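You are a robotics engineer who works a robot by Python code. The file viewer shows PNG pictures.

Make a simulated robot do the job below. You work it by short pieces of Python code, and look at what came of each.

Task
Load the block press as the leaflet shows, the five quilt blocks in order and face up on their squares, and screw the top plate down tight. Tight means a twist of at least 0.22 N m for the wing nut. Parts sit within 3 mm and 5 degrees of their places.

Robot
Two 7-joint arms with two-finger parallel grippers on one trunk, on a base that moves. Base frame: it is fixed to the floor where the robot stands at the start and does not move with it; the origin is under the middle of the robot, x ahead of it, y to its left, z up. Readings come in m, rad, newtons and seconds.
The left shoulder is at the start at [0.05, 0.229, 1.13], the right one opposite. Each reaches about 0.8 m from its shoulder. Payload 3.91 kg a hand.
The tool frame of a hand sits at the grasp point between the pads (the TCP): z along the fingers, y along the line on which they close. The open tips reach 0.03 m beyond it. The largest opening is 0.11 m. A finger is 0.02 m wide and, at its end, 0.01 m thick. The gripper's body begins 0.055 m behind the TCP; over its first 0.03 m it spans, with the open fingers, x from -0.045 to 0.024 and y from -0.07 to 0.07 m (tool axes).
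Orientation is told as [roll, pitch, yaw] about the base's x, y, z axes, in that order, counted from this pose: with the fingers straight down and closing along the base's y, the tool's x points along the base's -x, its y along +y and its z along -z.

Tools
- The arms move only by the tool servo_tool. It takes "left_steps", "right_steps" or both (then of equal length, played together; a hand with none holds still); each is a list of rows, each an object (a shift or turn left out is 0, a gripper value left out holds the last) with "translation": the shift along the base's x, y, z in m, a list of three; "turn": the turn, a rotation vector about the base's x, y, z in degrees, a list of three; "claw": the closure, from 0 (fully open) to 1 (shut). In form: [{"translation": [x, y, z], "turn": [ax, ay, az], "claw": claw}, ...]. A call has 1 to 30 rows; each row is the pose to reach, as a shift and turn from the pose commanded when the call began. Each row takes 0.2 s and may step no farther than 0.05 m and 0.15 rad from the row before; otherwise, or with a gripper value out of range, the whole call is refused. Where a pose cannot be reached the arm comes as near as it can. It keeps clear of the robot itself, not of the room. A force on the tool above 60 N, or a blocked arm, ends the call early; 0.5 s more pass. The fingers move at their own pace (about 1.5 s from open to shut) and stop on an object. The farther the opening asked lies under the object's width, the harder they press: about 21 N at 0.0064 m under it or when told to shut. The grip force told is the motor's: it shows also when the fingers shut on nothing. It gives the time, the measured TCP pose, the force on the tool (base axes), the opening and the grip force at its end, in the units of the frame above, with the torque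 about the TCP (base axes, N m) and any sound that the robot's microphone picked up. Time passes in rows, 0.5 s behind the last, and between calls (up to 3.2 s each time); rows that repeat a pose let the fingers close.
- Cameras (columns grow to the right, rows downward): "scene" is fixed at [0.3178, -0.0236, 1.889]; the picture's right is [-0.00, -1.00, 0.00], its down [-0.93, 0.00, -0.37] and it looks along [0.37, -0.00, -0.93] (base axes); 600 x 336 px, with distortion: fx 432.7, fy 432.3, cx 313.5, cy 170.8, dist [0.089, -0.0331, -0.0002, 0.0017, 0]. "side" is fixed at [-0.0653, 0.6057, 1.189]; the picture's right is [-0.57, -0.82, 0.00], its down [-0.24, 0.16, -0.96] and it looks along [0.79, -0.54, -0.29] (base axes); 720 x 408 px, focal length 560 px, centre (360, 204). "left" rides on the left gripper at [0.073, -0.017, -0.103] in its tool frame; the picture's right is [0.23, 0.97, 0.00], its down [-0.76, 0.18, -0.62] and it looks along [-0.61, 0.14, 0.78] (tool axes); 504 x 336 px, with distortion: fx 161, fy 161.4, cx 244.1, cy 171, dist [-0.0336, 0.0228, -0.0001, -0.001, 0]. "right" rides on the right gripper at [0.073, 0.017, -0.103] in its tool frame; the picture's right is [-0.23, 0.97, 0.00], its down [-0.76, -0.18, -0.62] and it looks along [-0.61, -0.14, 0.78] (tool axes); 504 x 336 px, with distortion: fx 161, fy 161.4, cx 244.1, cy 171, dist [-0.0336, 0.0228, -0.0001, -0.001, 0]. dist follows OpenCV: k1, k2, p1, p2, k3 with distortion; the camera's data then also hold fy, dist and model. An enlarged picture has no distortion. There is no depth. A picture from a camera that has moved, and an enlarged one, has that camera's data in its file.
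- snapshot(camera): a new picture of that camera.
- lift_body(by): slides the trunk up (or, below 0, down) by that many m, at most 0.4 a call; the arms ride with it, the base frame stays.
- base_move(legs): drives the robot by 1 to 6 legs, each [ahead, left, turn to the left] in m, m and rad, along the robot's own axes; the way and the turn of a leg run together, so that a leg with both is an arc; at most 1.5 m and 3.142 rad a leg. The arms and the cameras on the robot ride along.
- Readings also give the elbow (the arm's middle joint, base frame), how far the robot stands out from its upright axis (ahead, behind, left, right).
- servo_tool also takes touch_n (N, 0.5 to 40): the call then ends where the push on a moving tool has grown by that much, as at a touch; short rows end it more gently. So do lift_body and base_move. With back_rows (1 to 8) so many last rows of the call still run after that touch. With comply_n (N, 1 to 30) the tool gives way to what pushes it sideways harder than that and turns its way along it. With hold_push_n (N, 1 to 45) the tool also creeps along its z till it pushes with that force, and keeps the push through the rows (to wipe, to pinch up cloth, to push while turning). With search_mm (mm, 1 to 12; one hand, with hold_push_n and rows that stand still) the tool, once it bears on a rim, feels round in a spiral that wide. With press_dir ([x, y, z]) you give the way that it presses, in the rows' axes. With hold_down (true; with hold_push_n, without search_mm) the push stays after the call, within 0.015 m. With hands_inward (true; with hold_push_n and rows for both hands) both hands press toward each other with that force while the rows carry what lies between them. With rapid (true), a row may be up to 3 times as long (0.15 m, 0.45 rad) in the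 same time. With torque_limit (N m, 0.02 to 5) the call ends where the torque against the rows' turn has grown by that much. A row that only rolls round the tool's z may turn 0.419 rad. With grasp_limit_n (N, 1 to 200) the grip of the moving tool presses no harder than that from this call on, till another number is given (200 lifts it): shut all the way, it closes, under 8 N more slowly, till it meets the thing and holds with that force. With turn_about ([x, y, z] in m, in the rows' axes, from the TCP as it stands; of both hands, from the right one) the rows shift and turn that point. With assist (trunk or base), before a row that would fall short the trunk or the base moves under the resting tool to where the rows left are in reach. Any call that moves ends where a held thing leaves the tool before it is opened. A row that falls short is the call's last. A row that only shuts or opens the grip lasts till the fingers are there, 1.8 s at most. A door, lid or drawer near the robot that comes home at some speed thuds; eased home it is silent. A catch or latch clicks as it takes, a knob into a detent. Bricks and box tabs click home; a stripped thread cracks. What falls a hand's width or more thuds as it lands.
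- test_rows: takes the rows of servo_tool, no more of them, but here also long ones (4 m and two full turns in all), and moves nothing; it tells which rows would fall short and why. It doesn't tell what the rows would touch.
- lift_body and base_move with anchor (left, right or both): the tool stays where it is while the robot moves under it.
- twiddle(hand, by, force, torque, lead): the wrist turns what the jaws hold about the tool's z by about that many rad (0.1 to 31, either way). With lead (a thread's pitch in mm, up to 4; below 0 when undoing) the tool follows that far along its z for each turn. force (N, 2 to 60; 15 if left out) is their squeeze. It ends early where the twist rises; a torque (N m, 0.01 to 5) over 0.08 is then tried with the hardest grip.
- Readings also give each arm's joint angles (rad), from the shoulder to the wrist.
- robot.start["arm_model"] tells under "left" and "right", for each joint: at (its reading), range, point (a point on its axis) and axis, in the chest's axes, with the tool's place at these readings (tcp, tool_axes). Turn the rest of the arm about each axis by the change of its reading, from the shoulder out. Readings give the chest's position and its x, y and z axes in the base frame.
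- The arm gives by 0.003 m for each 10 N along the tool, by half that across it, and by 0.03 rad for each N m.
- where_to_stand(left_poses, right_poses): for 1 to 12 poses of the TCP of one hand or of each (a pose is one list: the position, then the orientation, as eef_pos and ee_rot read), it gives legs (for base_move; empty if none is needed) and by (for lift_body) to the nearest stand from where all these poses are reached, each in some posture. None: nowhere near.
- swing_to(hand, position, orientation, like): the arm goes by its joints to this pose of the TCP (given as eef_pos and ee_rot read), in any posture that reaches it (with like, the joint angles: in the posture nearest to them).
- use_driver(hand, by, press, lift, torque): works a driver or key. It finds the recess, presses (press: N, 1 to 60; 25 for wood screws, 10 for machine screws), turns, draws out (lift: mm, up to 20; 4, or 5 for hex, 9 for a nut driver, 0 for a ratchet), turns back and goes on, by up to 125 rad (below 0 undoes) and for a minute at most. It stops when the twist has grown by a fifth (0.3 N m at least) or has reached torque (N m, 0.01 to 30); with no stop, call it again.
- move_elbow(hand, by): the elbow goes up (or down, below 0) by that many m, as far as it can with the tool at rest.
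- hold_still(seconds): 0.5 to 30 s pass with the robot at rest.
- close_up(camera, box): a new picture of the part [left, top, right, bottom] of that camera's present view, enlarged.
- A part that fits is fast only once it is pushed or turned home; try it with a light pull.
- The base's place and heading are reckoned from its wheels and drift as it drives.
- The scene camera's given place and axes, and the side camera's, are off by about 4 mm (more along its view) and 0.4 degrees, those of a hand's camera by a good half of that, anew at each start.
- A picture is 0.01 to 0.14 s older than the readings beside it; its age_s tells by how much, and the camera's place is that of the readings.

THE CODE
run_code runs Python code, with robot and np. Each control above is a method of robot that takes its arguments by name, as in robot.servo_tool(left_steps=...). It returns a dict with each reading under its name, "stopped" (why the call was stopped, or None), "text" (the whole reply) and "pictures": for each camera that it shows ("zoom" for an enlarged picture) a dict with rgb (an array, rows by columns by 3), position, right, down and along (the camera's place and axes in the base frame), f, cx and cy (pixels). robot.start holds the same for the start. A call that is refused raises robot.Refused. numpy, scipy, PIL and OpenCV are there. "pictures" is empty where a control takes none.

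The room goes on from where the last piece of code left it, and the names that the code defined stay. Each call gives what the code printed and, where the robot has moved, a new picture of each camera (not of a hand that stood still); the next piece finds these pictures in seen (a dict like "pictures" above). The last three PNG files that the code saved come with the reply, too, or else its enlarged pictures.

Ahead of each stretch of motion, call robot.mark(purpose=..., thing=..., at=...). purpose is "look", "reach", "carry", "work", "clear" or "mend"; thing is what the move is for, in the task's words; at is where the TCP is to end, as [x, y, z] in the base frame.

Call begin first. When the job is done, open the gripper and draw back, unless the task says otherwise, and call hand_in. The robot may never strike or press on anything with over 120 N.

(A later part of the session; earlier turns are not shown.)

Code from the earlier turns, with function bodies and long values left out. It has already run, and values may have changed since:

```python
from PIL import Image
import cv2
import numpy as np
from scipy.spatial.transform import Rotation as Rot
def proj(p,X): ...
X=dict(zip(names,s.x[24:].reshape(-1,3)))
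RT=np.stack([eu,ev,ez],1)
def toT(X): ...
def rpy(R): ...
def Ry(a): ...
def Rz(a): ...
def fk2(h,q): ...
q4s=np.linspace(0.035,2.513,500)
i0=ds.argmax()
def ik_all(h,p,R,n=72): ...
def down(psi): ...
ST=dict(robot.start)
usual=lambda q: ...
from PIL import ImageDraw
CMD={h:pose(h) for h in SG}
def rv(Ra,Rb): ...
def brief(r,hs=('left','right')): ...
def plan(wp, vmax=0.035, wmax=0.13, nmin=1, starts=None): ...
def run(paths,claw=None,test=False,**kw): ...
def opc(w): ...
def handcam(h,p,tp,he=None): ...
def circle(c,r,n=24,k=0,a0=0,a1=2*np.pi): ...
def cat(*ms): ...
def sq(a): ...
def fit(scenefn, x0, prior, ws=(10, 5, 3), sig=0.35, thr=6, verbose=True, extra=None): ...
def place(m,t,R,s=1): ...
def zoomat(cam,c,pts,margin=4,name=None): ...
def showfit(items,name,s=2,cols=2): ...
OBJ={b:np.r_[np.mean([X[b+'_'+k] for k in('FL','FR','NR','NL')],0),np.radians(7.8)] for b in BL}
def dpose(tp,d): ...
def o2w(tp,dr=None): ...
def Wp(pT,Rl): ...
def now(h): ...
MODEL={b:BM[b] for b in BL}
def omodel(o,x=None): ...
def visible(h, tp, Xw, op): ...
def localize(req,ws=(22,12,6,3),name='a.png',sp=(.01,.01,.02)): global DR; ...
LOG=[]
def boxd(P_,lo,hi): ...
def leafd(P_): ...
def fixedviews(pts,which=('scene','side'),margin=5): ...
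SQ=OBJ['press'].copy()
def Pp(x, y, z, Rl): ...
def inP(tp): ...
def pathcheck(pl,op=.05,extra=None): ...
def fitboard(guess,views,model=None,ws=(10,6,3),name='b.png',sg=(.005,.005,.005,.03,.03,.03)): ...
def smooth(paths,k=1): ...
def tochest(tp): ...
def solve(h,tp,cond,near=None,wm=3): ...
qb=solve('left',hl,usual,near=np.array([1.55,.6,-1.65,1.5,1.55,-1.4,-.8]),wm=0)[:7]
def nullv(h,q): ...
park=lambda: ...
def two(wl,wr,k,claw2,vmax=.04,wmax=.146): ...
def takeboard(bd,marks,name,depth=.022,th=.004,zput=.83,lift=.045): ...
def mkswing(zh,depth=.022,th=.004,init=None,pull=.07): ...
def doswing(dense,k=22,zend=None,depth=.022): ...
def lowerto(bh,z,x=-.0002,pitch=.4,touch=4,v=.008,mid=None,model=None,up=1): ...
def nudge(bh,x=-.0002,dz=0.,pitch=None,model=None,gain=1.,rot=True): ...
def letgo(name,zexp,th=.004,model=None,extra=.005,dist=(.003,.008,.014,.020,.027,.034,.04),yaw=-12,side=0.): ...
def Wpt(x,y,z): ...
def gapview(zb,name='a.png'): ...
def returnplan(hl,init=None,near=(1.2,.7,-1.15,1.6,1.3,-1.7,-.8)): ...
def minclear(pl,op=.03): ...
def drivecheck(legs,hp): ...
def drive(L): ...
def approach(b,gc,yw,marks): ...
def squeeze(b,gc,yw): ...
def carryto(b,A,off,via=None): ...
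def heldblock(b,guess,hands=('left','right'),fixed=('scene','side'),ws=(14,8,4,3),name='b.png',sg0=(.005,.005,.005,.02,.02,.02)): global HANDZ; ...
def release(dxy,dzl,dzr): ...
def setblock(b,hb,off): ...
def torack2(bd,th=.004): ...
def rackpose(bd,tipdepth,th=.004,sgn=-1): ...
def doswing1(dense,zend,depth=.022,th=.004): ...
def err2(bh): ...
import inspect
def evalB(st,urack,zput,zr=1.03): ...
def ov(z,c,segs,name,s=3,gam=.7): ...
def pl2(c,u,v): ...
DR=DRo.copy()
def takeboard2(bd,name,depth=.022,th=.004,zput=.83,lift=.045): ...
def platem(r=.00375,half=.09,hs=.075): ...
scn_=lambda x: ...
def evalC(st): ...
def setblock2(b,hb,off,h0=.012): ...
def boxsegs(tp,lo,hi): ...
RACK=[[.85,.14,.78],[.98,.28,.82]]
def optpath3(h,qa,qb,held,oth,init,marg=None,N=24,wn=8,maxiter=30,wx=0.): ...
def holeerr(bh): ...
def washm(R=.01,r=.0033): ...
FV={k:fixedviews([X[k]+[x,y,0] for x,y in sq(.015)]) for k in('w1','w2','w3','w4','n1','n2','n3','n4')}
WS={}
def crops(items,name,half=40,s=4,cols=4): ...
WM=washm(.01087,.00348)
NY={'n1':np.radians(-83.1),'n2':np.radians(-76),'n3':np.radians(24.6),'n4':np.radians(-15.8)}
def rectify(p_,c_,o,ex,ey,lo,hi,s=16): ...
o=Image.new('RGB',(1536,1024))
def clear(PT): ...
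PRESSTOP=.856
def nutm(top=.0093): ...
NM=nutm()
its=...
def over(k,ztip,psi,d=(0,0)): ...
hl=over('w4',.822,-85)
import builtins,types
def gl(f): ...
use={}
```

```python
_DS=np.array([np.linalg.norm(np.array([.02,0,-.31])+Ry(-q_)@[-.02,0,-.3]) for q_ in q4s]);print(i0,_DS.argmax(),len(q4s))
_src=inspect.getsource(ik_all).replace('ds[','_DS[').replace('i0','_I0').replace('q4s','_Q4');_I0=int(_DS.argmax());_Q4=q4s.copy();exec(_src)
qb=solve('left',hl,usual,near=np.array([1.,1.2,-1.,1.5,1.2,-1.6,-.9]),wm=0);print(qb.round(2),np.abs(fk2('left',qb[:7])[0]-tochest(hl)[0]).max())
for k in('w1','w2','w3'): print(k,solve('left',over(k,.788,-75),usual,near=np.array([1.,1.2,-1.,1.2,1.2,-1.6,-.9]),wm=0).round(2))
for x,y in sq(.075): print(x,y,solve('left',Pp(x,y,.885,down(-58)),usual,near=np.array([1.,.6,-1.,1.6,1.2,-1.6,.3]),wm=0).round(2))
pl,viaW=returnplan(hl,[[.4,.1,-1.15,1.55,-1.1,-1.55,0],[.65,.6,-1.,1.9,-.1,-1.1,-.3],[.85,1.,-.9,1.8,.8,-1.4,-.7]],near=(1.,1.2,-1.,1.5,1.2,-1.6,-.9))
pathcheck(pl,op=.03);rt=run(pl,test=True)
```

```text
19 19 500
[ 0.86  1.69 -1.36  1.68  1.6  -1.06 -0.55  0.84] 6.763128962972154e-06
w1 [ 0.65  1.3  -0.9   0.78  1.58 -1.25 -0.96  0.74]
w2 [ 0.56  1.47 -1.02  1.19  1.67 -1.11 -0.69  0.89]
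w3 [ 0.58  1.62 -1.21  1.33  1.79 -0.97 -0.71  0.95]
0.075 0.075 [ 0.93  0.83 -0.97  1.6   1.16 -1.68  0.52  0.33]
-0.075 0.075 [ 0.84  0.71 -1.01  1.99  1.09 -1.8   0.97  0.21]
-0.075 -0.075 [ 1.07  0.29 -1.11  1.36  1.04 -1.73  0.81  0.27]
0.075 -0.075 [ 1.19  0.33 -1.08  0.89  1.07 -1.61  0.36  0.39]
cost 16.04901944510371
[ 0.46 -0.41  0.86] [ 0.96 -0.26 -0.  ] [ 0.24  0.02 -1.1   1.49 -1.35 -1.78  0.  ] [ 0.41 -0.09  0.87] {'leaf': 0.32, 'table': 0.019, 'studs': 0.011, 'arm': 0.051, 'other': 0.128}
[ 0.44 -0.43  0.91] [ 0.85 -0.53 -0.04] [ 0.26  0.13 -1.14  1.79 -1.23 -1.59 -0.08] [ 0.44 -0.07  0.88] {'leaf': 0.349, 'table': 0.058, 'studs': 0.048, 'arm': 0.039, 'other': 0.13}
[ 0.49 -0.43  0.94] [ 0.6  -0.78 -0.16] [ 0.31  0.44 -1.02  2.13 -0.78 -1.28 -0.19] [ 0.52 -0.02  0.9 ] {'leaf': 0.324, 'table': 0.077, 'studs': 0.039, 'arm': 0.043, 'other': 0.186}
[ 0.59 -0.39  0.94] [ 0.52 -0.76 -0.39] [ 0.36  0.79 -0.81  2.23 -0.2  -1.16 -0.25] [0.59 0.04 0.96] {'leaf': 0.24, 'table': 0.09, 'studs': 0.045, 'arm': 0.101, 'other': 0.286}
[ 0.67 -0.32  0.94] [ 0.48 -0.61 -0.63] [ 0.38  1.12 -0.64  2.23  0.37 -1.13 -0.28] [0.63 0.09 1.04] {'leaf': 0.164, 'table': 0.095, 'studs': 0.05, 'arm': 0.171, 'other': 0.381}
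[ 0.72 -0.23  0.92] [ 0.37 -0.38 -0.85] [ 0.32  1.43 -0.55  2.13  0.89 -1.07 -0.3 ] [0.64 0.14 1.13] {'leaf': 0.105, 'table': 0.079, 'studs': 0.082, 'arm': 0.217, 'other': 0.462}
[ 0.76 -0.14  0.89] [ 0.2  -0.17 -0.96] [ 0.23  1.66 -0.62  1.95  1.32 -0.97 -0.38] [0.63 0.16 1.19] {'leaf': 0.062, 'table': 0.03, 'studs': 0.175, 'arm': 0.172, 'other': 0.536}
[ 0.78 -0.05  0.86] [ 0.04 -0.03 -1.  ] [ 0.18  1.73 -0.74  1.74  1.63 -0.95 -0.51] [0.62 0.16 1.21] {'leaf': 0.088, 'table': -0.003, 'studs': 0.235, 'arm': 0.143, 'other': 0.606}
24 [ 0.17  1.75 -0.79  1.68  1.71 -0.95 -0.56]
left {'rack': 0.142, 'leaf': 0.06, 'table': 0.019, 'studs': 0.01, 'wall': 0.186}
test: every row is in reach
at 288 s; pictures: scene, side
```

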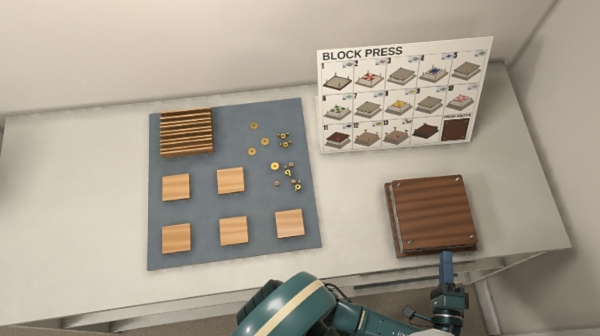

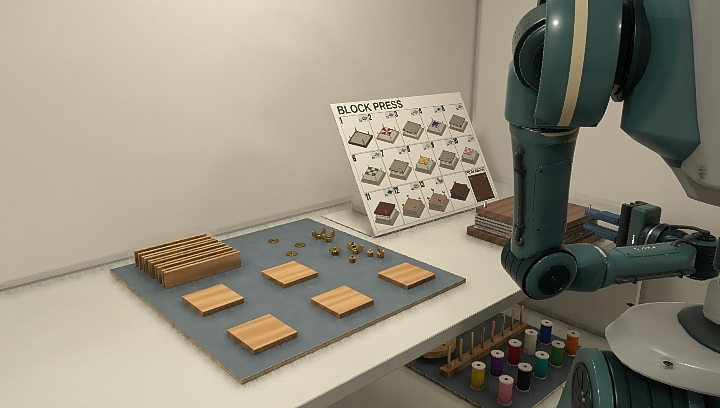

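```python
n=len(pl['left'])
robot.mark(purpose='reach',thing='first washer',at=list(map(float,over('w4',.7955,-85)[0])))
r=run(pl,claw={'left':[opc(.016)]*6+[opc(.032)]*(n-6)});brief(r,['left']);assert not r['stopped']
LOG.append(localize({'left':[['w4'],['w2'],['w3'],['w1']]},ws=(30,16,8,4,3),sp=(.003,.003,.006)))
print(toT(o2w(CMD['left'])[0]),np.degrees(rpy(RT.T@o2w(CMD['left'])[1])),toT(OBJ['w4'][:3]))
```

```text
t 293.0 stopped: None | base [0.1603, -0.0835, -0.815] chest z 1.1718
  left T [ 0.7792 -0.0243  0.8536] rot [0.001, -0.002, -1.355] F [-0.1, 0.9, -0.2] Tq [0.04, 0.01, -0.02] op 0.0319 0.0 q [0.038, 1.789, -0.702, 1.682, 1.759, -0.899, -0.576]
   ["left joints allow a turn about the tool's z of: [2.443, -4.189]", 'stops so far: 1']
fit: [(44, 50, 0.31), (52, 52, 0.15), (52, 52, 0.3), (52, 52, 0.11)]
drift step mm/mrad [-1.9  0.7 -0.4] hand [array([-0.1,  0. ,  0.1, -1.4,  0.7, -0.1])] base [  0.1521  -0.1031 -54.297 ]
[ 0.7841 -0.0205  0.8533] [  0.0562  -0.1878 -85.2029] [ 0.7848 -0.0233  0.7993]
at 293 s; pictures: scene, left, side, a.png
```

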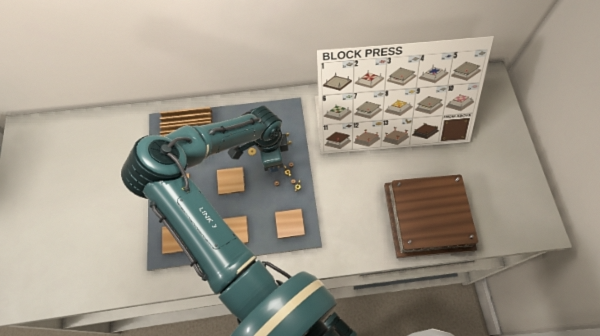

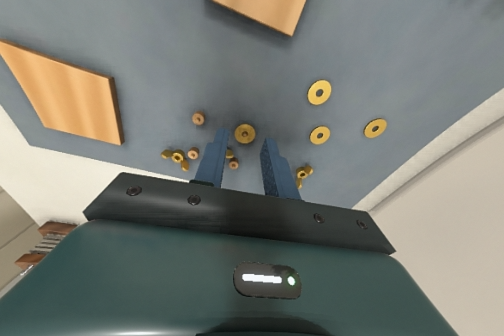

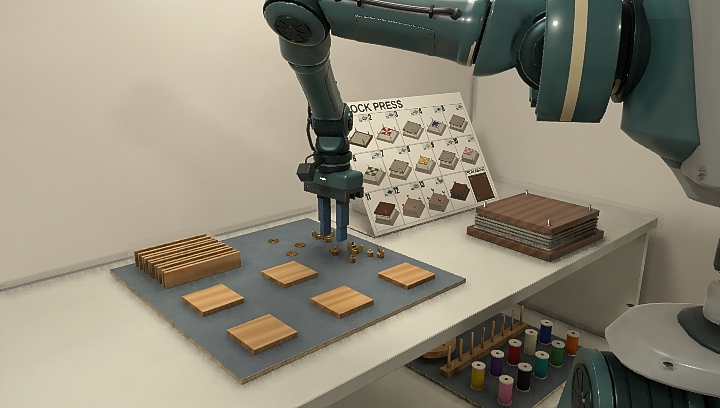

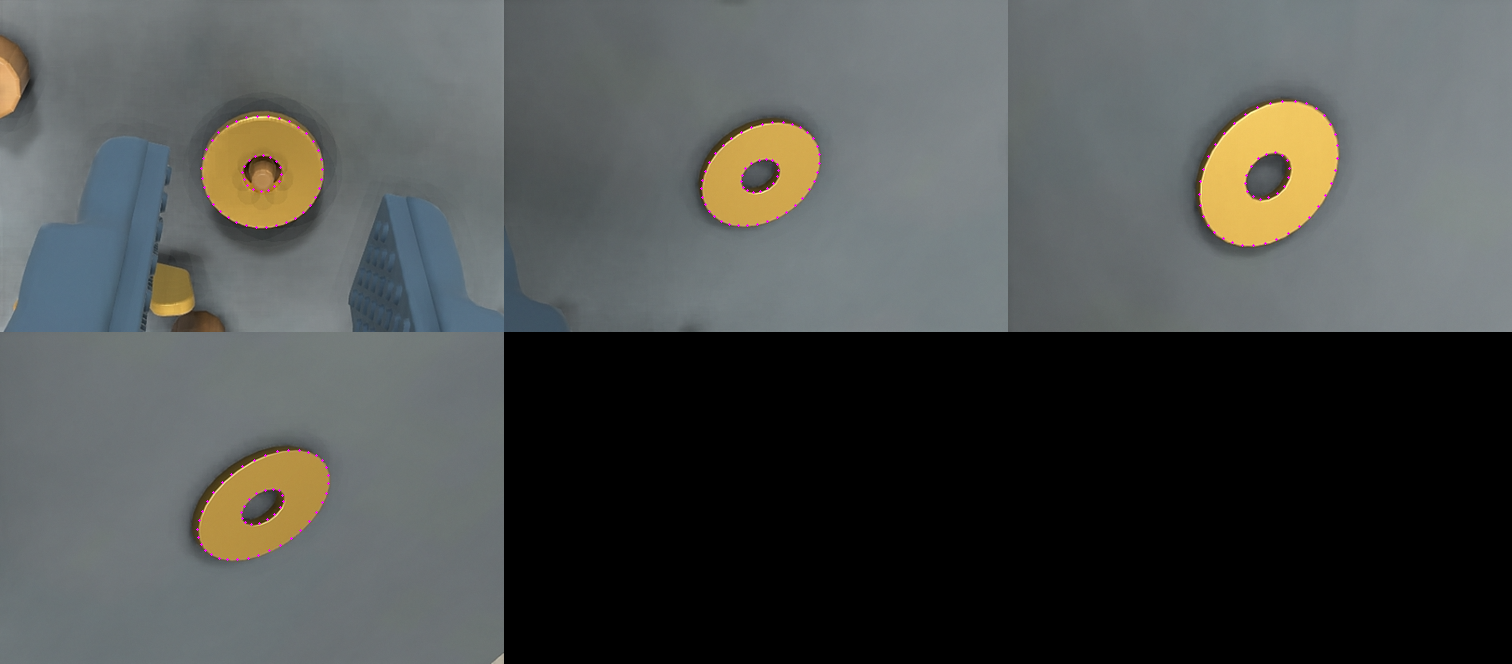

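```python
SN=dict(FL=(.075,.075),NL=(-.075,.075),NR=(-.075,-.075),FR=(.075,-.075))
vs=fixedviews([Wpt(x,y,.8437) for x,y in sq(.095)])
pq=fitboard((OBJ['plate'][:3],Rz(OBJ['plate'][3])),vs,MODEL['plate'],ws=(4,3,2),name='b.png');print(inP(pq)[0],np.degrees(Rot.from_matrix(Rz(SQ[3]).T@pq[1]).as_euler('xyz')))
ims=[]
SV={k:fixedviews([Wpt(x,y,.85)]) for k,(x,y) in SN.items()}
its=[]
for j in(0,1):
    for k,(x,y) in SN.items():
        p_,c_=SV[k][j];its.append((p_,c_,*place(cat(circle([0,0,0],.0021,12),circle([0,0,-.0119],.0036,12)),Wpt(x,y,.8556),np.eye(3))))
crops(its,'a.png',30,7,4)
```

```text
fit: [(137, 146, 0.08), (163, 164, 0.07)]
[-0.0007 -0.0005  0.8437] [-0.0595  0.0148 -0.0152]
at 293 s; pictures: a.png
```

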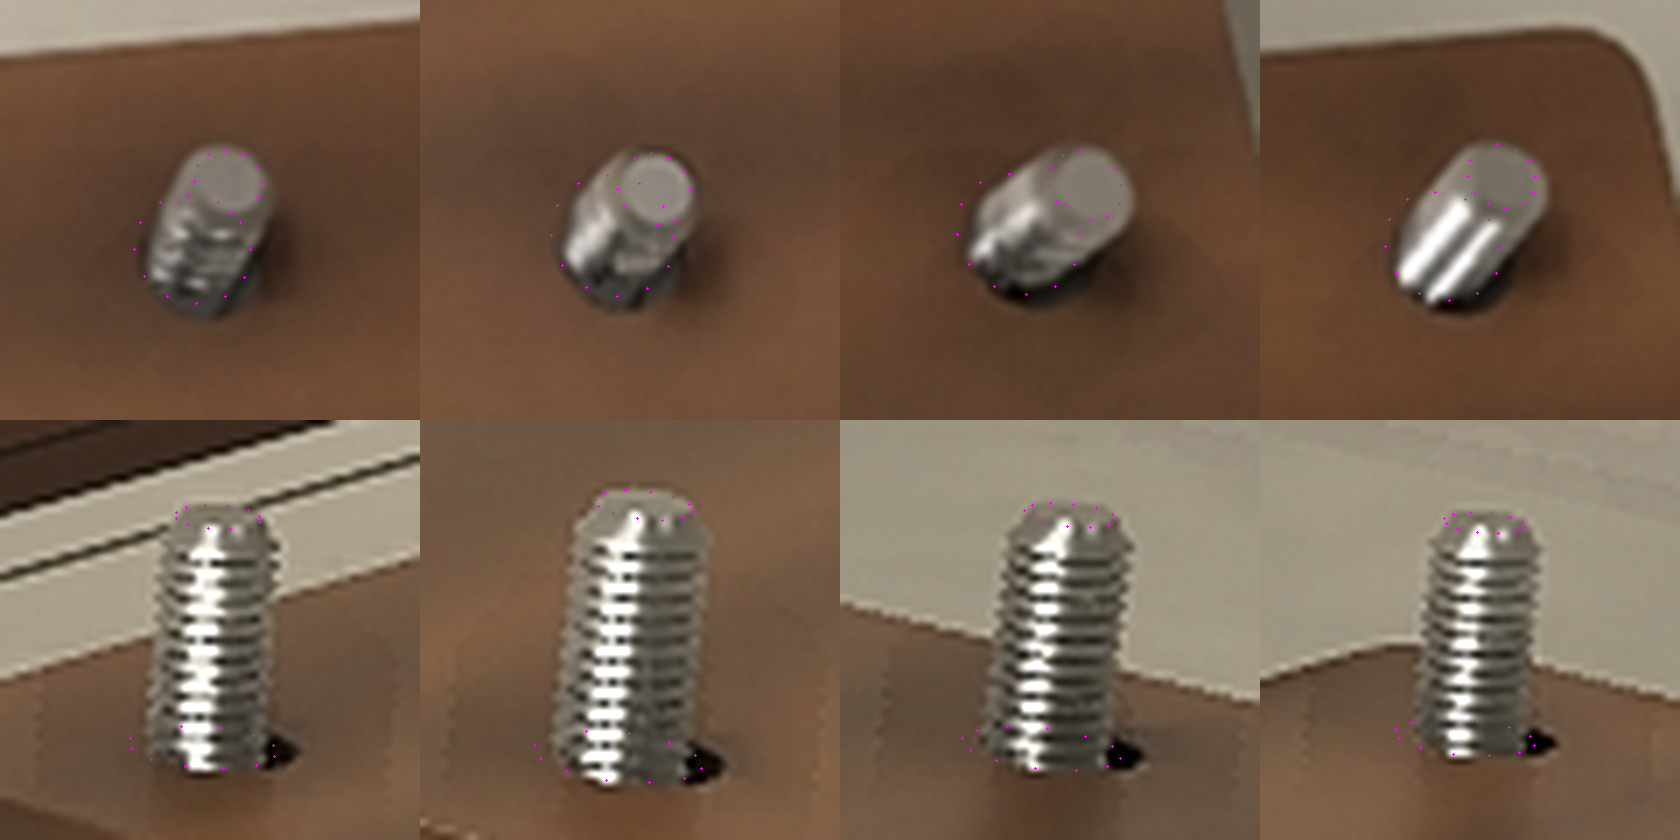

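```python
OBJ['plate']=np.r_[pq[0],Rot.from_matrix(pq[1]).as_euler('xyz')[2]]
def handfix(marks,ws=(12,6,3),sp=(.0003,.0003,.0005),name='a.png',h='left'):
    # hand pose from its own camera; returns world pose
    LOG.append(localize({h:marks},ws=ws,sp=sp,name=name));tp=o2w(CMD[h]);print('hand',toT(tp[0]),np.degrees(rpy(RT.T@tp[1])).round(2));return tp
def inhand(k,tp): return tp[1].T@(OBJ[k][:3]-tp[0])
r=run(plan({'left':[over('w4',.812,-85),over('w4',.7958,-85)]},vmax=.009));brief(r,['left'])
tp=handfix([['w4'],['w2'],['w3']]);print('washer top in tool',inhand('w4',tp))
for p_,c_ in fixedviews([OBJ['w4'][:3]],('side',)): ov(p_,c_,boxsegs(tp,[-.01,.016,0],[.01,.026,.03])+boxsegs(tp,[-.01,-.026,0],[.01,-.016,.03]),'b.png',2)
```

```text
t 294.7 stopped: None | base [0.1603, -0.0835, -0.815] chest z 1.1718
  left T [ 0.7802 -0.0286  0.8259] rot [0.0, -0.003, -1.347] F [-0.2, 0.9, -0.4] Tq [-0.04, -0.01, 0.01] op 0.0319 0.0 q [0.016, 1.695, -0.668, 1.641, 1.674, -0.913, -0.539]
   ["left joints allow a turn about the tool's z of: [2.443, -3.491]", 'stops so far: 1']
fit: [(41, 51, 0.31), (52, 52, 0.15), (51, 52, 0.29)]
drift step mm/mrad [-0.2 -0.   0.2] hand [array([-0.5,  0. ,  0.4,  0.5,  0.6,  1. ])] base [  0.1519  -0.103  -54.2827]
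hand [ 0.7839 -0.0253  0.8264] [  0.04  -0.1  -84.67]
washer top in tool [0.0019 0.0011 0.027 ]
at 295 s; pictures: scene, left, side, a.png, b.png
```

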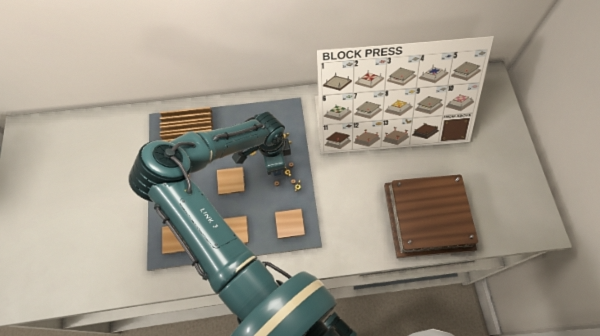

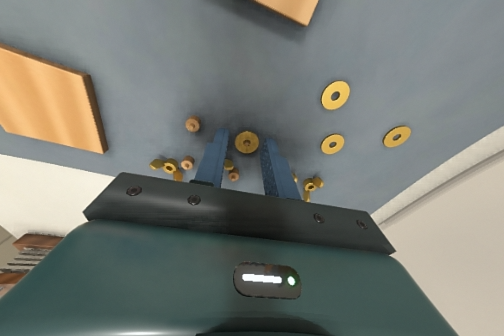

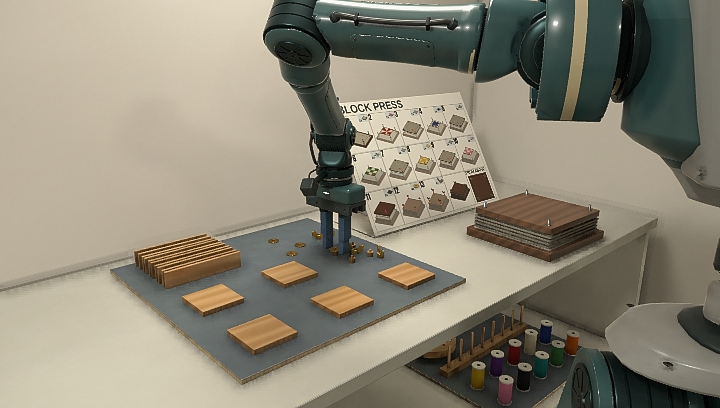

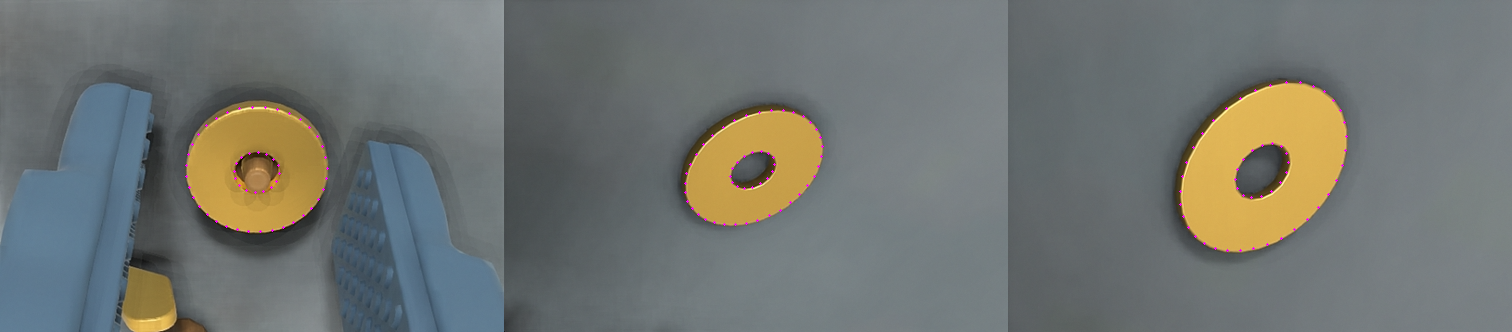

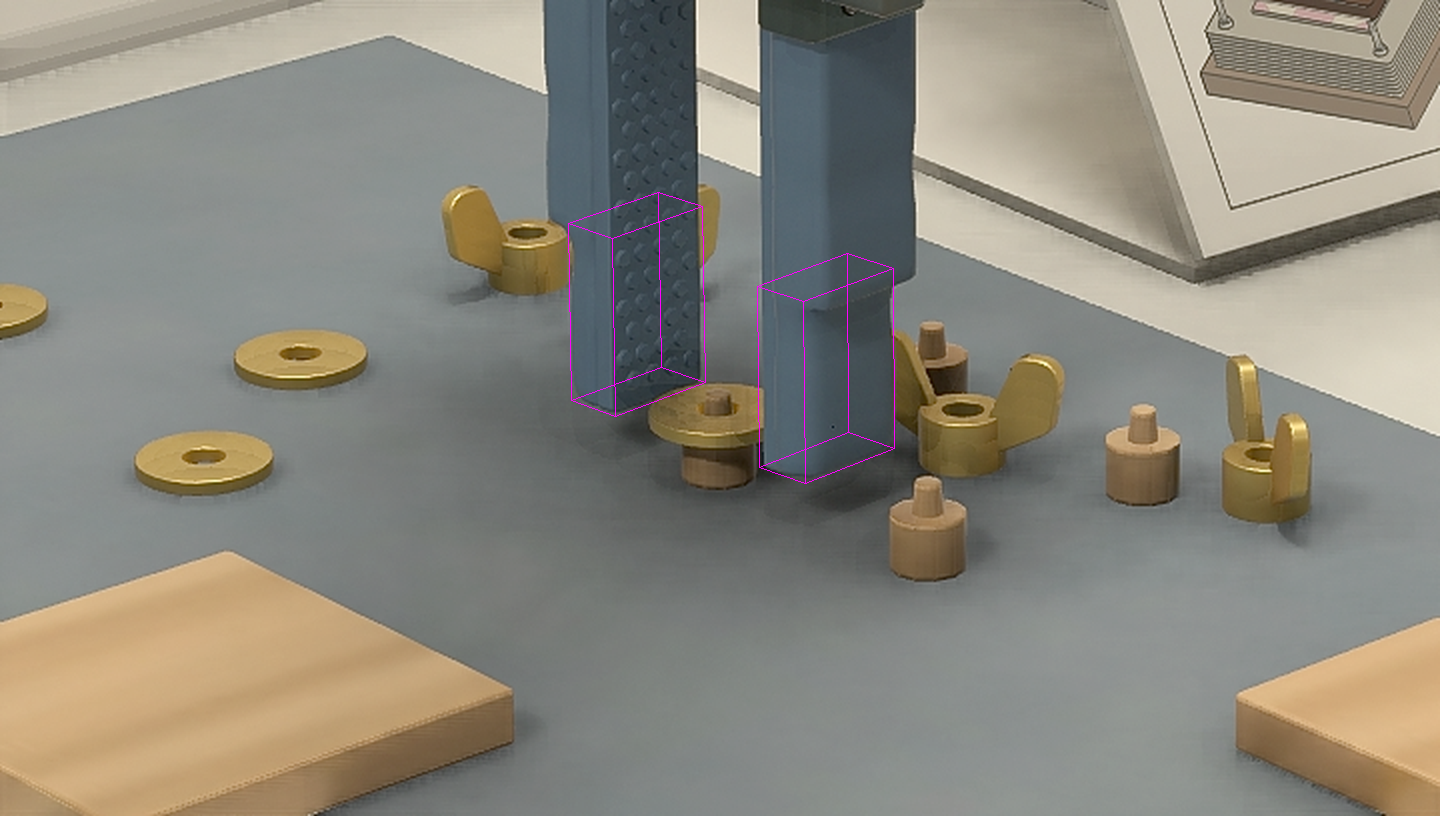

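```python
r=run({'left':[CMD['left']]},claw={'left':1.0},grasp_limit_n=9);brief(r,['left']);assert .018<r['left_opening']<.023
def held(guess,model=WM,h='left',name=None,ws=(12,6,3),sg=(.003,.002,.002,.05,.05)):
    # pose of the held thing in the tool frame, from the hand camera
    p=robot.snapshot(camera=h)['pictures'][h];I=(np.zeros(3),np.eye(3));cam=handcam(h,p,I)
    z=zoomat(h,cam,place(model,*guess)[0],3);c_=handcam(h,z,I)
    ok=visible(h,I,place(model,*guess)[0],ST[h+'_opening']+.002);m=tuple(a[ok] for a in model)
    pose_=lambda x:dpose(guess,np.r_[x,0])
    sc_=lambda x:[(z,c_,*place(m,*pose_(x)))]
    x,sd=fit(sc_,np.zeros(5),lambda x:x/np.array(sg),ws=ws,sig=.5,thr=3)
    if name: showfit(sc_(x),name,2,1)
    t,R=pose_(x);print('in hand',(t*1000).round(2),'tilt',np.degrees(x[3:]).round(1),'sd',(sd[:3]*1000).round(2));return t,R
FLIP=np.diag([-1.,1,-1])
wh=held((np.array([.0019,0,.027]),FLIP),name='a.png')
def studpose(k,wh,ztop,psi=-58):
    # tool pose that puts the held thing's reference point over the stud, at this height
    R=down(psi);x,y=SN[k];d=R@wh[0];return Pp(x-d[0],y-d[1],ztop-d[2],R)
def carrypath(k,wh,ztop,psi=-58,zfly=.93,lift=.02,vert=.018,vmax=.036):
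    t,R=CMD['left'];e=studpose(k,wh,ztop,psi);m=(t+e[0])/2;m[2]=zfly;Rm=Rot.from_rotvec(.5*rv(e[1],R)).as_matrix()@R
    a=t+.12*(e[0]-t);a[2]=t[2]+lift+.035;b=e[0]+.06*(t-e[0]);b[2]=e[0][2]+vert+.012
    pl=smooth(plan({'left':[(t+[0,0,lift],R),(a,R),(m,Rm),(b,e[1]),(e[0]+[0,0,vert],e[1]),e]},vmax=vmax));return pl
pl=carrypath('FL',wh,.871);print(len(pl['left']));pathcheck(pl,op=.022)
for tp_ in pl['left']: print(toT(o2w(tp_)[0]).round(3),end=' ')
rt=run(pl,test=True)
```

```text
t 295.7 stopped: None | base [0.1603, -0.0835, -0.815] chest z 1.1718
  left T [ 0.7802 -0.0291  0.8259] rot [0.002, -0.001, -1.347] F [0.1, -0.3, 0.2] Tq [0.0, -0.04, 0.01] op 0.0215 8.1 q [0.016, 1.693, -0.667, 1.641, 1.67, -0.915, -0.538]
   ["left joints allow a turn about the tool's z of: [2.443, -3.491]", 'stops so far: 1']
fit: [(41, 45, 0.13)]
in hand [ 2.08 -0.06 27.42] tilt [ 0.2 -1.3] sd [0.21 0.07 0.41]
14
left {'rack': 0.132, 'leaf': 0.069, 'table': 0.004, 'studs': 0.012, 'wall': 0.188}
[ 0.784 -0.027  0.837] [ 0.781 -0.034  0.851] [ 0.775 -0.052  0.869] [ 0.765 -0.078  0.886] [ 0.754 -0.109  0.9  ] [ 0.743 -0.141  0.913] [ 0.732 -0.173  0.924] [ 0.72  -0.205  0.929] [ 0.708 -0.239  0.929] [ 0.696 -0.273  0.929] [ 0.685 -0.304  0.927] [ 0.677 -0.326  0.92 ] [ 0.673 -0.335  0.909] [ 0.673 -0.337  0.898] test: every row is in reach
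at 296 s; pictures: scene, left, side, a.png
```

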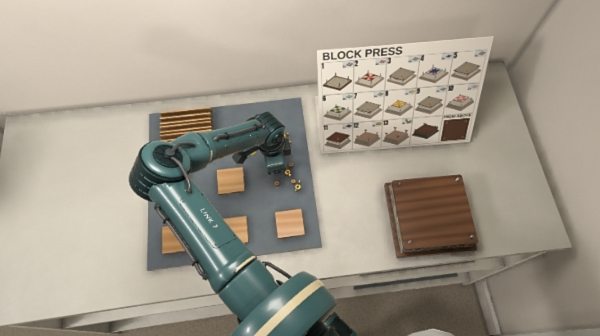

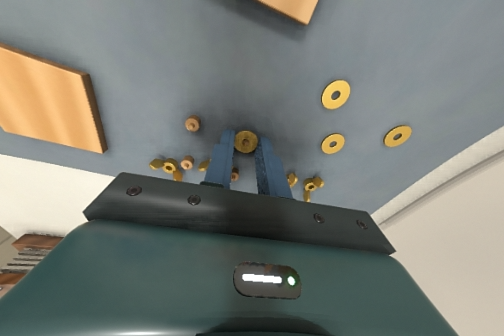

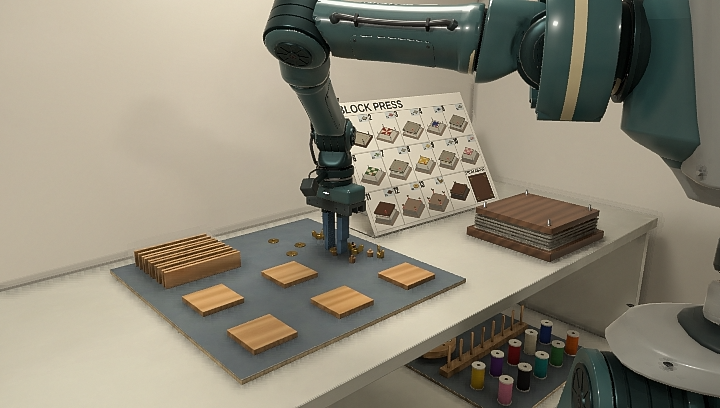

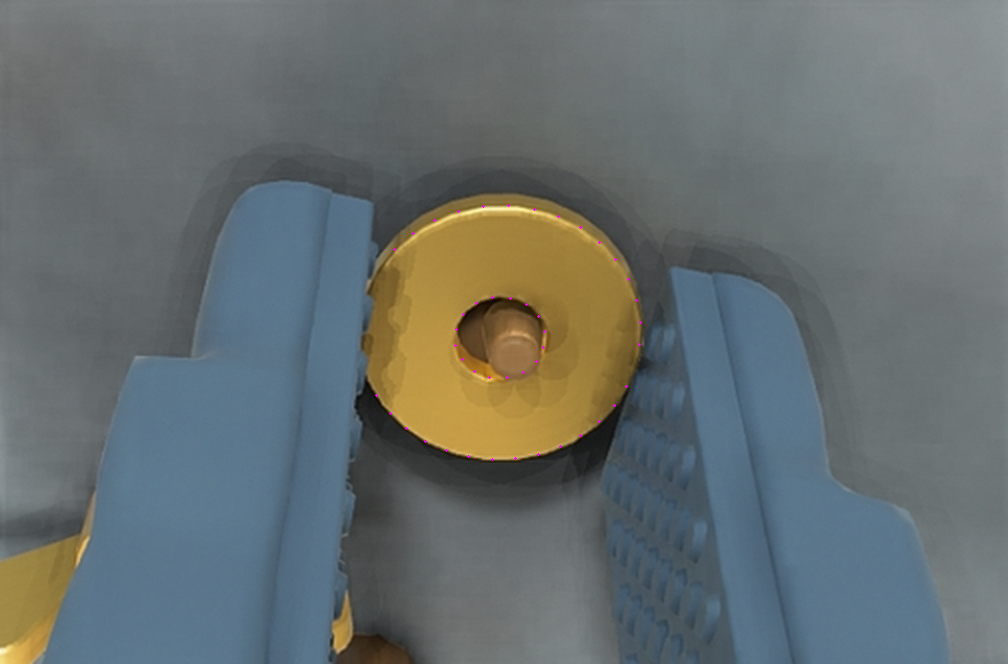

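```python
def bez(p0,p1,h0,h1,n,z0=.0,z1=.0):
    # straight up by z0, an arch, straight down by z1; eased in time; returns positions and the share of the way
    C=np.array([p0+[0,0,z0],p0+[0,0,z0+h0],p1+[0,0,z1+h1],p1+[0,0,z1]]);s=np.linspace(0,1,200)[:,None]
    Bz=(1-s)**3*C[0]+3*s*(1-s)**2*C[1]+3*s*s*(1-s)*C[2]+s**3*C[3];Pn=np.r_[[p0],Bz,[p1]];fr=np.r_[0,(3*s*s-2*s**3)[:,0],1]
    d=np.r_[0,np.cumsum(np.linalg.norm(np.diff(Pn,axis=0),axis=1)+1e-9)];u=np.linspace(0,1,n+1)[1:];u=(.88*(u-np.sin(2*np.pi*u)/(2*np.pi)*.35+0)*0+ (3*u*u-2*u**3)*.9+.1*u)*d[-1]
    return np.stack([np.interp(u,d,Pn[:,i]) for i in range(3)],1),np.interp(u,d,fr)
def arch(e,h0=.06,h1=.03,z0=.014,z1=.012,vmax=.04,h='left',turn=None,start=None):
    t,R=start or CMD[h];w=rv(e[1],R) if turn is None else turn
    for n in range(4,31):
        Pn,fr=bez(t,e[0],h0,h1,n,z0,z1)
        if np.linalg.norm(np.diff(np.r_[[t],Pn],axis=0),axis=1).max()<=vmax and np.diff(np.r_[0,fr]).max()*np.linalg.norm(w)<.145: break
    return {h:[(p_,Rot.from_rotvec(f_*w).as_matrix()@R) for p_,f_ in zip(Pn,fr)]}
def showpath(pl,op=.022):
    print(len(pl['left']),' '.join(str(toT(o2w(tp_)[0]).round(3).tolist()) for tp_ in pl['left']));pathcheck(pl,op=op)
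pl=arch(studpose('FL',wh,.871),h0=.1,h1=.02);showpath(pl)
rt=run(pl,test=True);assert 'every row' in rt['text']
robot.mark(purpose='carry',thing='first washer',at=list(map(float,studpose('FL',wh,.848)[0])))
r=run(pl);brief(r,['left'])
wh=held(wh,name='a.png')
```

```text
15 [0.784, -0.026, 0.833] [0.784, -0.026, 0.849] [0.781, -0.035, 0.868] [0.773, -0.055, 0.886] [0.764, -0.083, 0.9] [0.752, -0.115, 0.909] [0.74, -0.149, 0.916] [0.727, -0.184, 0.921] [0.715, -0.219, 0.923] [0.703, -0.253, 0.923] [0.692, -0.283, 0.922] [0.683, -0.309, 0.92] [0.676, -0.329, 0.916] [0.673, -0.337, 0.906] [0.673, -0.337, 0.898]
left {'rack': 0.129, 'leaf': 0.074, 'table': 0.0, 'studs': 0.012, 'wall': 0.187}
test: every row is in reach
t 299.3 stopped: None | base [0.1603, -0.0835, -0.815] chest z 1.1715
  left T [ 0.6664 -0.3392  0.8972] rot [-0.005, 0.003, -0.92] F [0.4, 0.0, 0.5] Tq [-0.02, 0.02, 0.03] op 0.0215 7.7 q [0.857, 0.766, -0.785, 1.595, 1.077, -1.798, 0.468]
   ["left joints allow a turn about the tool's z of: [3.491, -2.618]", 'stops so far: 1']
fit: [(28, 41, 0.33)]
in hand [ 3.54 -0.45 25.6 ] tilt [-0.9 -3.4] sd [0.26 0.09 0.51]
at 299 s; pictures: scene, left, side, a.png
```

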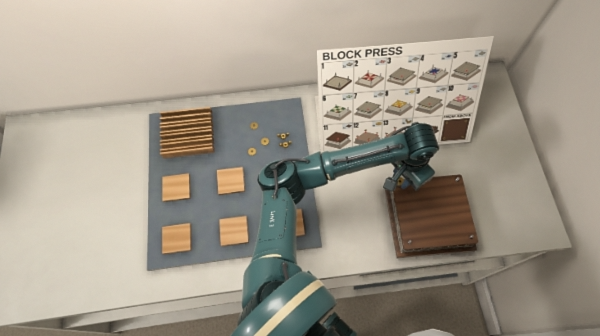

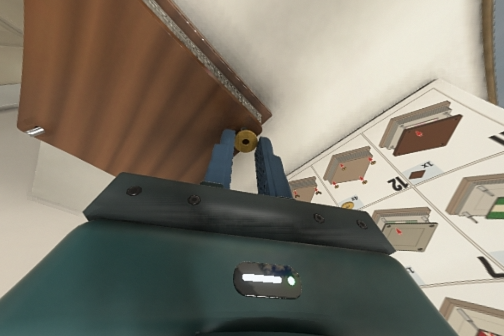

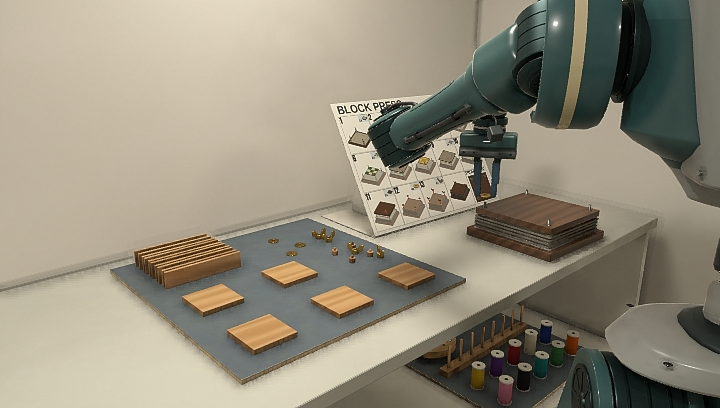

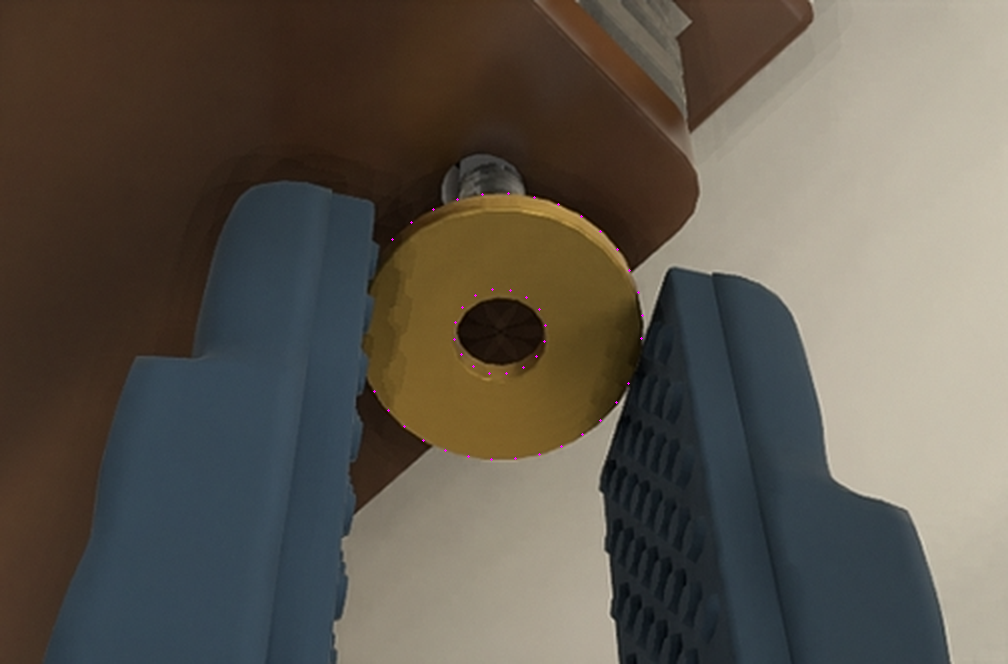

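```python
def washsil(t,R,campos,th=.0025,Ro=.01095,ri=.00345):
    # outline of a washer (top centre t, up R[:,2]) as seen from campos, in its own axes
    d=R.T@(campos-t);a=np.arctan2(d[1],d[0]);el=np.arctan2(d[2],np.hypot(*d[:2]));h_=np.pi/2
    m=[circle([0,0,0],Ro-.0001,16,0,a+h_+.15,a+3*h_-.05),circle([0,0,-th],Ro-.0001,16,0,a-h_+.15,a+h_-.05),circle([0,0,0],ri,7,0,a-h_+.4,a+h_-.1)]
    if el>.7: m.append(circle([0,0,-th],ri,6,0,a+h_+.55,a+3*h_-.25))
    return cat(*m)
def hidden(campos,Xw,tp,op,h='left'):
    t,R=tp;Xt=(Xw-t)@R;c_=R.T@(campos-t);ok=np.ones(len(Xw),bool)
    for lo,hi in [([-.05,-.06,-.26],[.045,.06,-.053]),([-.0105,op/2+.0004,-.06],[.0105,op/2+.012,.0303]),([-.0105,-op/2-.012,-.06],[.0105,-op/2-.0004,.0303])]:
        if lo[2]<-.2 and np.linalg.norm(c_)<.2: lo,hi=[-.05,-.074,-.09],[.026,.074,-.053]
        d=Xt-c_;d[np.abs(d)<1e-9]=1e-9;a=(np.array(lo)-c_)/d;b=(np.array(hi)-c_)/d;t0=np.minimum(a,b).max(1);t1=np.maximum(a,b).min(1);ok&=~((t0<t1)&(t0<1)&(t1>0))
    return ok
def sub(m,ok): return tuple(a[ok] for a in m)
def relfit(k,wh,sil=washsil,ws=(10,6,3,2),name='a.png',fixed=('side','scene'),sgw=(.0005,.0003,.0005),rad=.014,h='left',sgh=.002):
    p,tp=now(h);tp=o2w(tp);op=ST[h+'_opening'];cam=handcam(h,p,tp);ob=lambda tp,x:(tp[0]+tp[1]@(wh[0]+x),tp[1]@wh[1])
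    t,R=ob(tp,np.zeros(3));V_=[]
    m=sil(t,R,cam['position']);m=sub(m,hidden(cam['position'],place(m,t,R)[0],tp,op));z=zoomat(h,cam,[t+[x,y,0] for x,y in sq(rad)],3);V_.append(('held',z,m))
    PMo=omodel('plate');uv=proj(cam,PMo[0]);ok=visible(h,tp,PMo[0],op)&(uv[:,0]>4)&(uv[:,0]<500)&(uv[:,1]>4)&(uv[:,1]<215)&((PMo[0]-cam['position'])@cam['along']>.03)
    dd=np.linalg.norm(PMo[0]-t,axis=1);ok&=np.linalg.norm(uv-proj(cam,t),axis=1)>rad*1100
    for s_ in(ok&(dd<.07),ok&(dd>=.07)):
        if s_.sum()>4: V_.append(('plate',zoomat(h,cam,PMo[0][s_],6),sub(PMo,s_)))
    for (p_,c_) in fixedviews([t],fixed):
        m=sil(t,R,c_['position']);ok=hidden(c_['position'],place(m,t,R)[0],tp,op)
        if ok.sum()>8: V_.append((c_,p_,sub(m,ok)))
    def sc_(x):
        T=dpose(tp,x[:6]);o_=ob(T,x[6:9]);out=[]
        for kind,z,m in V_:
            if isinstance(kind,dict): out.append((z,kind,*place(m,*o_)))
            else: out.append((z,handcam(h,z,T),*(place(m,*o_) if kind=='held' else m)))
        return out
    sg=np.r_[[sgh]*3,[.004]*3,sgw];x,sd=fit(sc_,np.zeros(9),lambda x:x/sg,ws=ws,sig=.5,thr=3)
    T=dpose(tp,x[:6]);o_=ob(T,x[6:9]);e=Rz(SQ[3]).T@(o_[0]-Wpt(*SN[k],0))
    print('hand delta',(x[:6]*1000).round(1),'in hand',((wh[0]+x[6:9])*1000).round(2),'| off stud mm',(e[:2]*1000).round(2),'z',round(e[2],4),'tilt',np.degrees(Rot.from_matrix(Rz(SQ[3]).T@T[1]@down(0).T).as_euler('xyz')).round(2))
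    if name: showfit(sc_(x),name,1.3,2)
    return e,(wh[0]+x[6:9],wh[1]),T
wh=(np.array([.00208,-.00006,.0273]),FLIP)
e,wh,T=relfit('FL',wh)
```

```text
fit: [(41, 41, 0.31), (15, 18, 0.17), (46, 52, 0.09), (36, 36, 0.24)]
hand delta [ 0.9 -0.1 -0.1 -1.8 -0.9  0.5] in hand [ 2.33 -0.12 26.78] | off stud mm [0.15 0.7 ] z 0.8709 tilt [ -0.29   0.02 -58.21]
at 299 s; pictures: a.png
```

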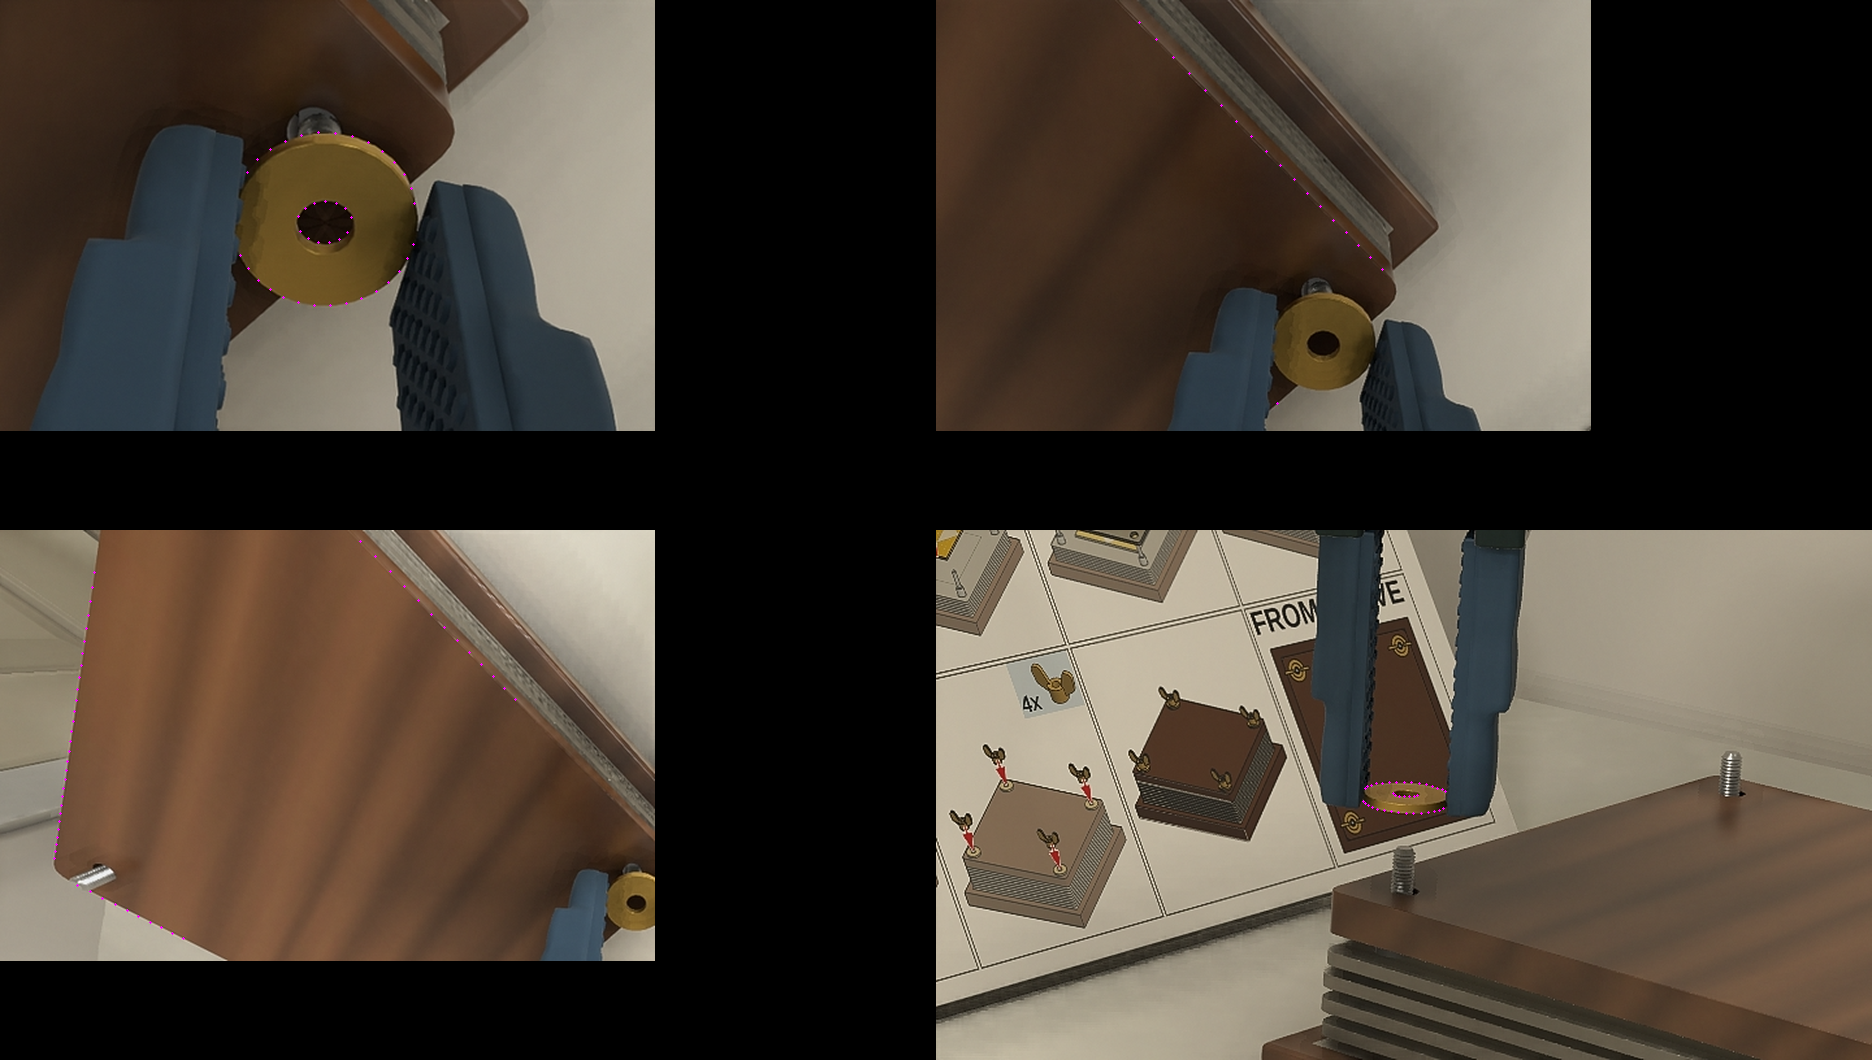

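```python
def down2(e,z,gain=1.,v=.005,**kw):
    Ro=Rz(SQ[3]-DR[2]);t,R=CMD['left'];d=np.r_[-gain*e[:2],z-e[2]];n_=max(2,int(np.ceil(abs(d[2])/v)))
    ps=[(t+Ro@np.r_[d[:2]*min(1,2*(i+1)/n_),d[2]*(i+1)/n_],R) for i in range(n_)]
    r=run({'left':ps},**kw);brief(r,['left']);return r
r=down2(e,.8602,gain=.8)
e,wh,T=relfit('FL',wh)
```

```text
t 300.3 stopped: None | base [0.1603, -0.0835, -0.815] chest z 1.1715
  left T [ 0.6653 -0.3407  0.8861] rot [-0.005, 0.003, -0.92] F [-0.7, -0.1, 0.1] Tq [-0.04, -0.01, 0.04] op 0.0215 7.9 q [0.841, 0.759, -0.792, 1.583, 1.065, -1.773, 0.463]
   ["left joints allow a turn about the tool's z of: [3.491, -2.618]", 'stops so far: 1']
fit: [(40, 42, 0.3), (18, 21, 0.08), (45, 47, 0.05), (35, 37, 0.25)]
hand delta [ 1.2  0.4 -0.3  0.3  1.8 -0. ] in hand [ 2.41 -0.15 26.59] | off stud mm [-0.69 -0.29] z 0.8595 tilt [ -0.41   0.13 -58.21]
at 300 s; pictures: scene, left, side, a.png
```

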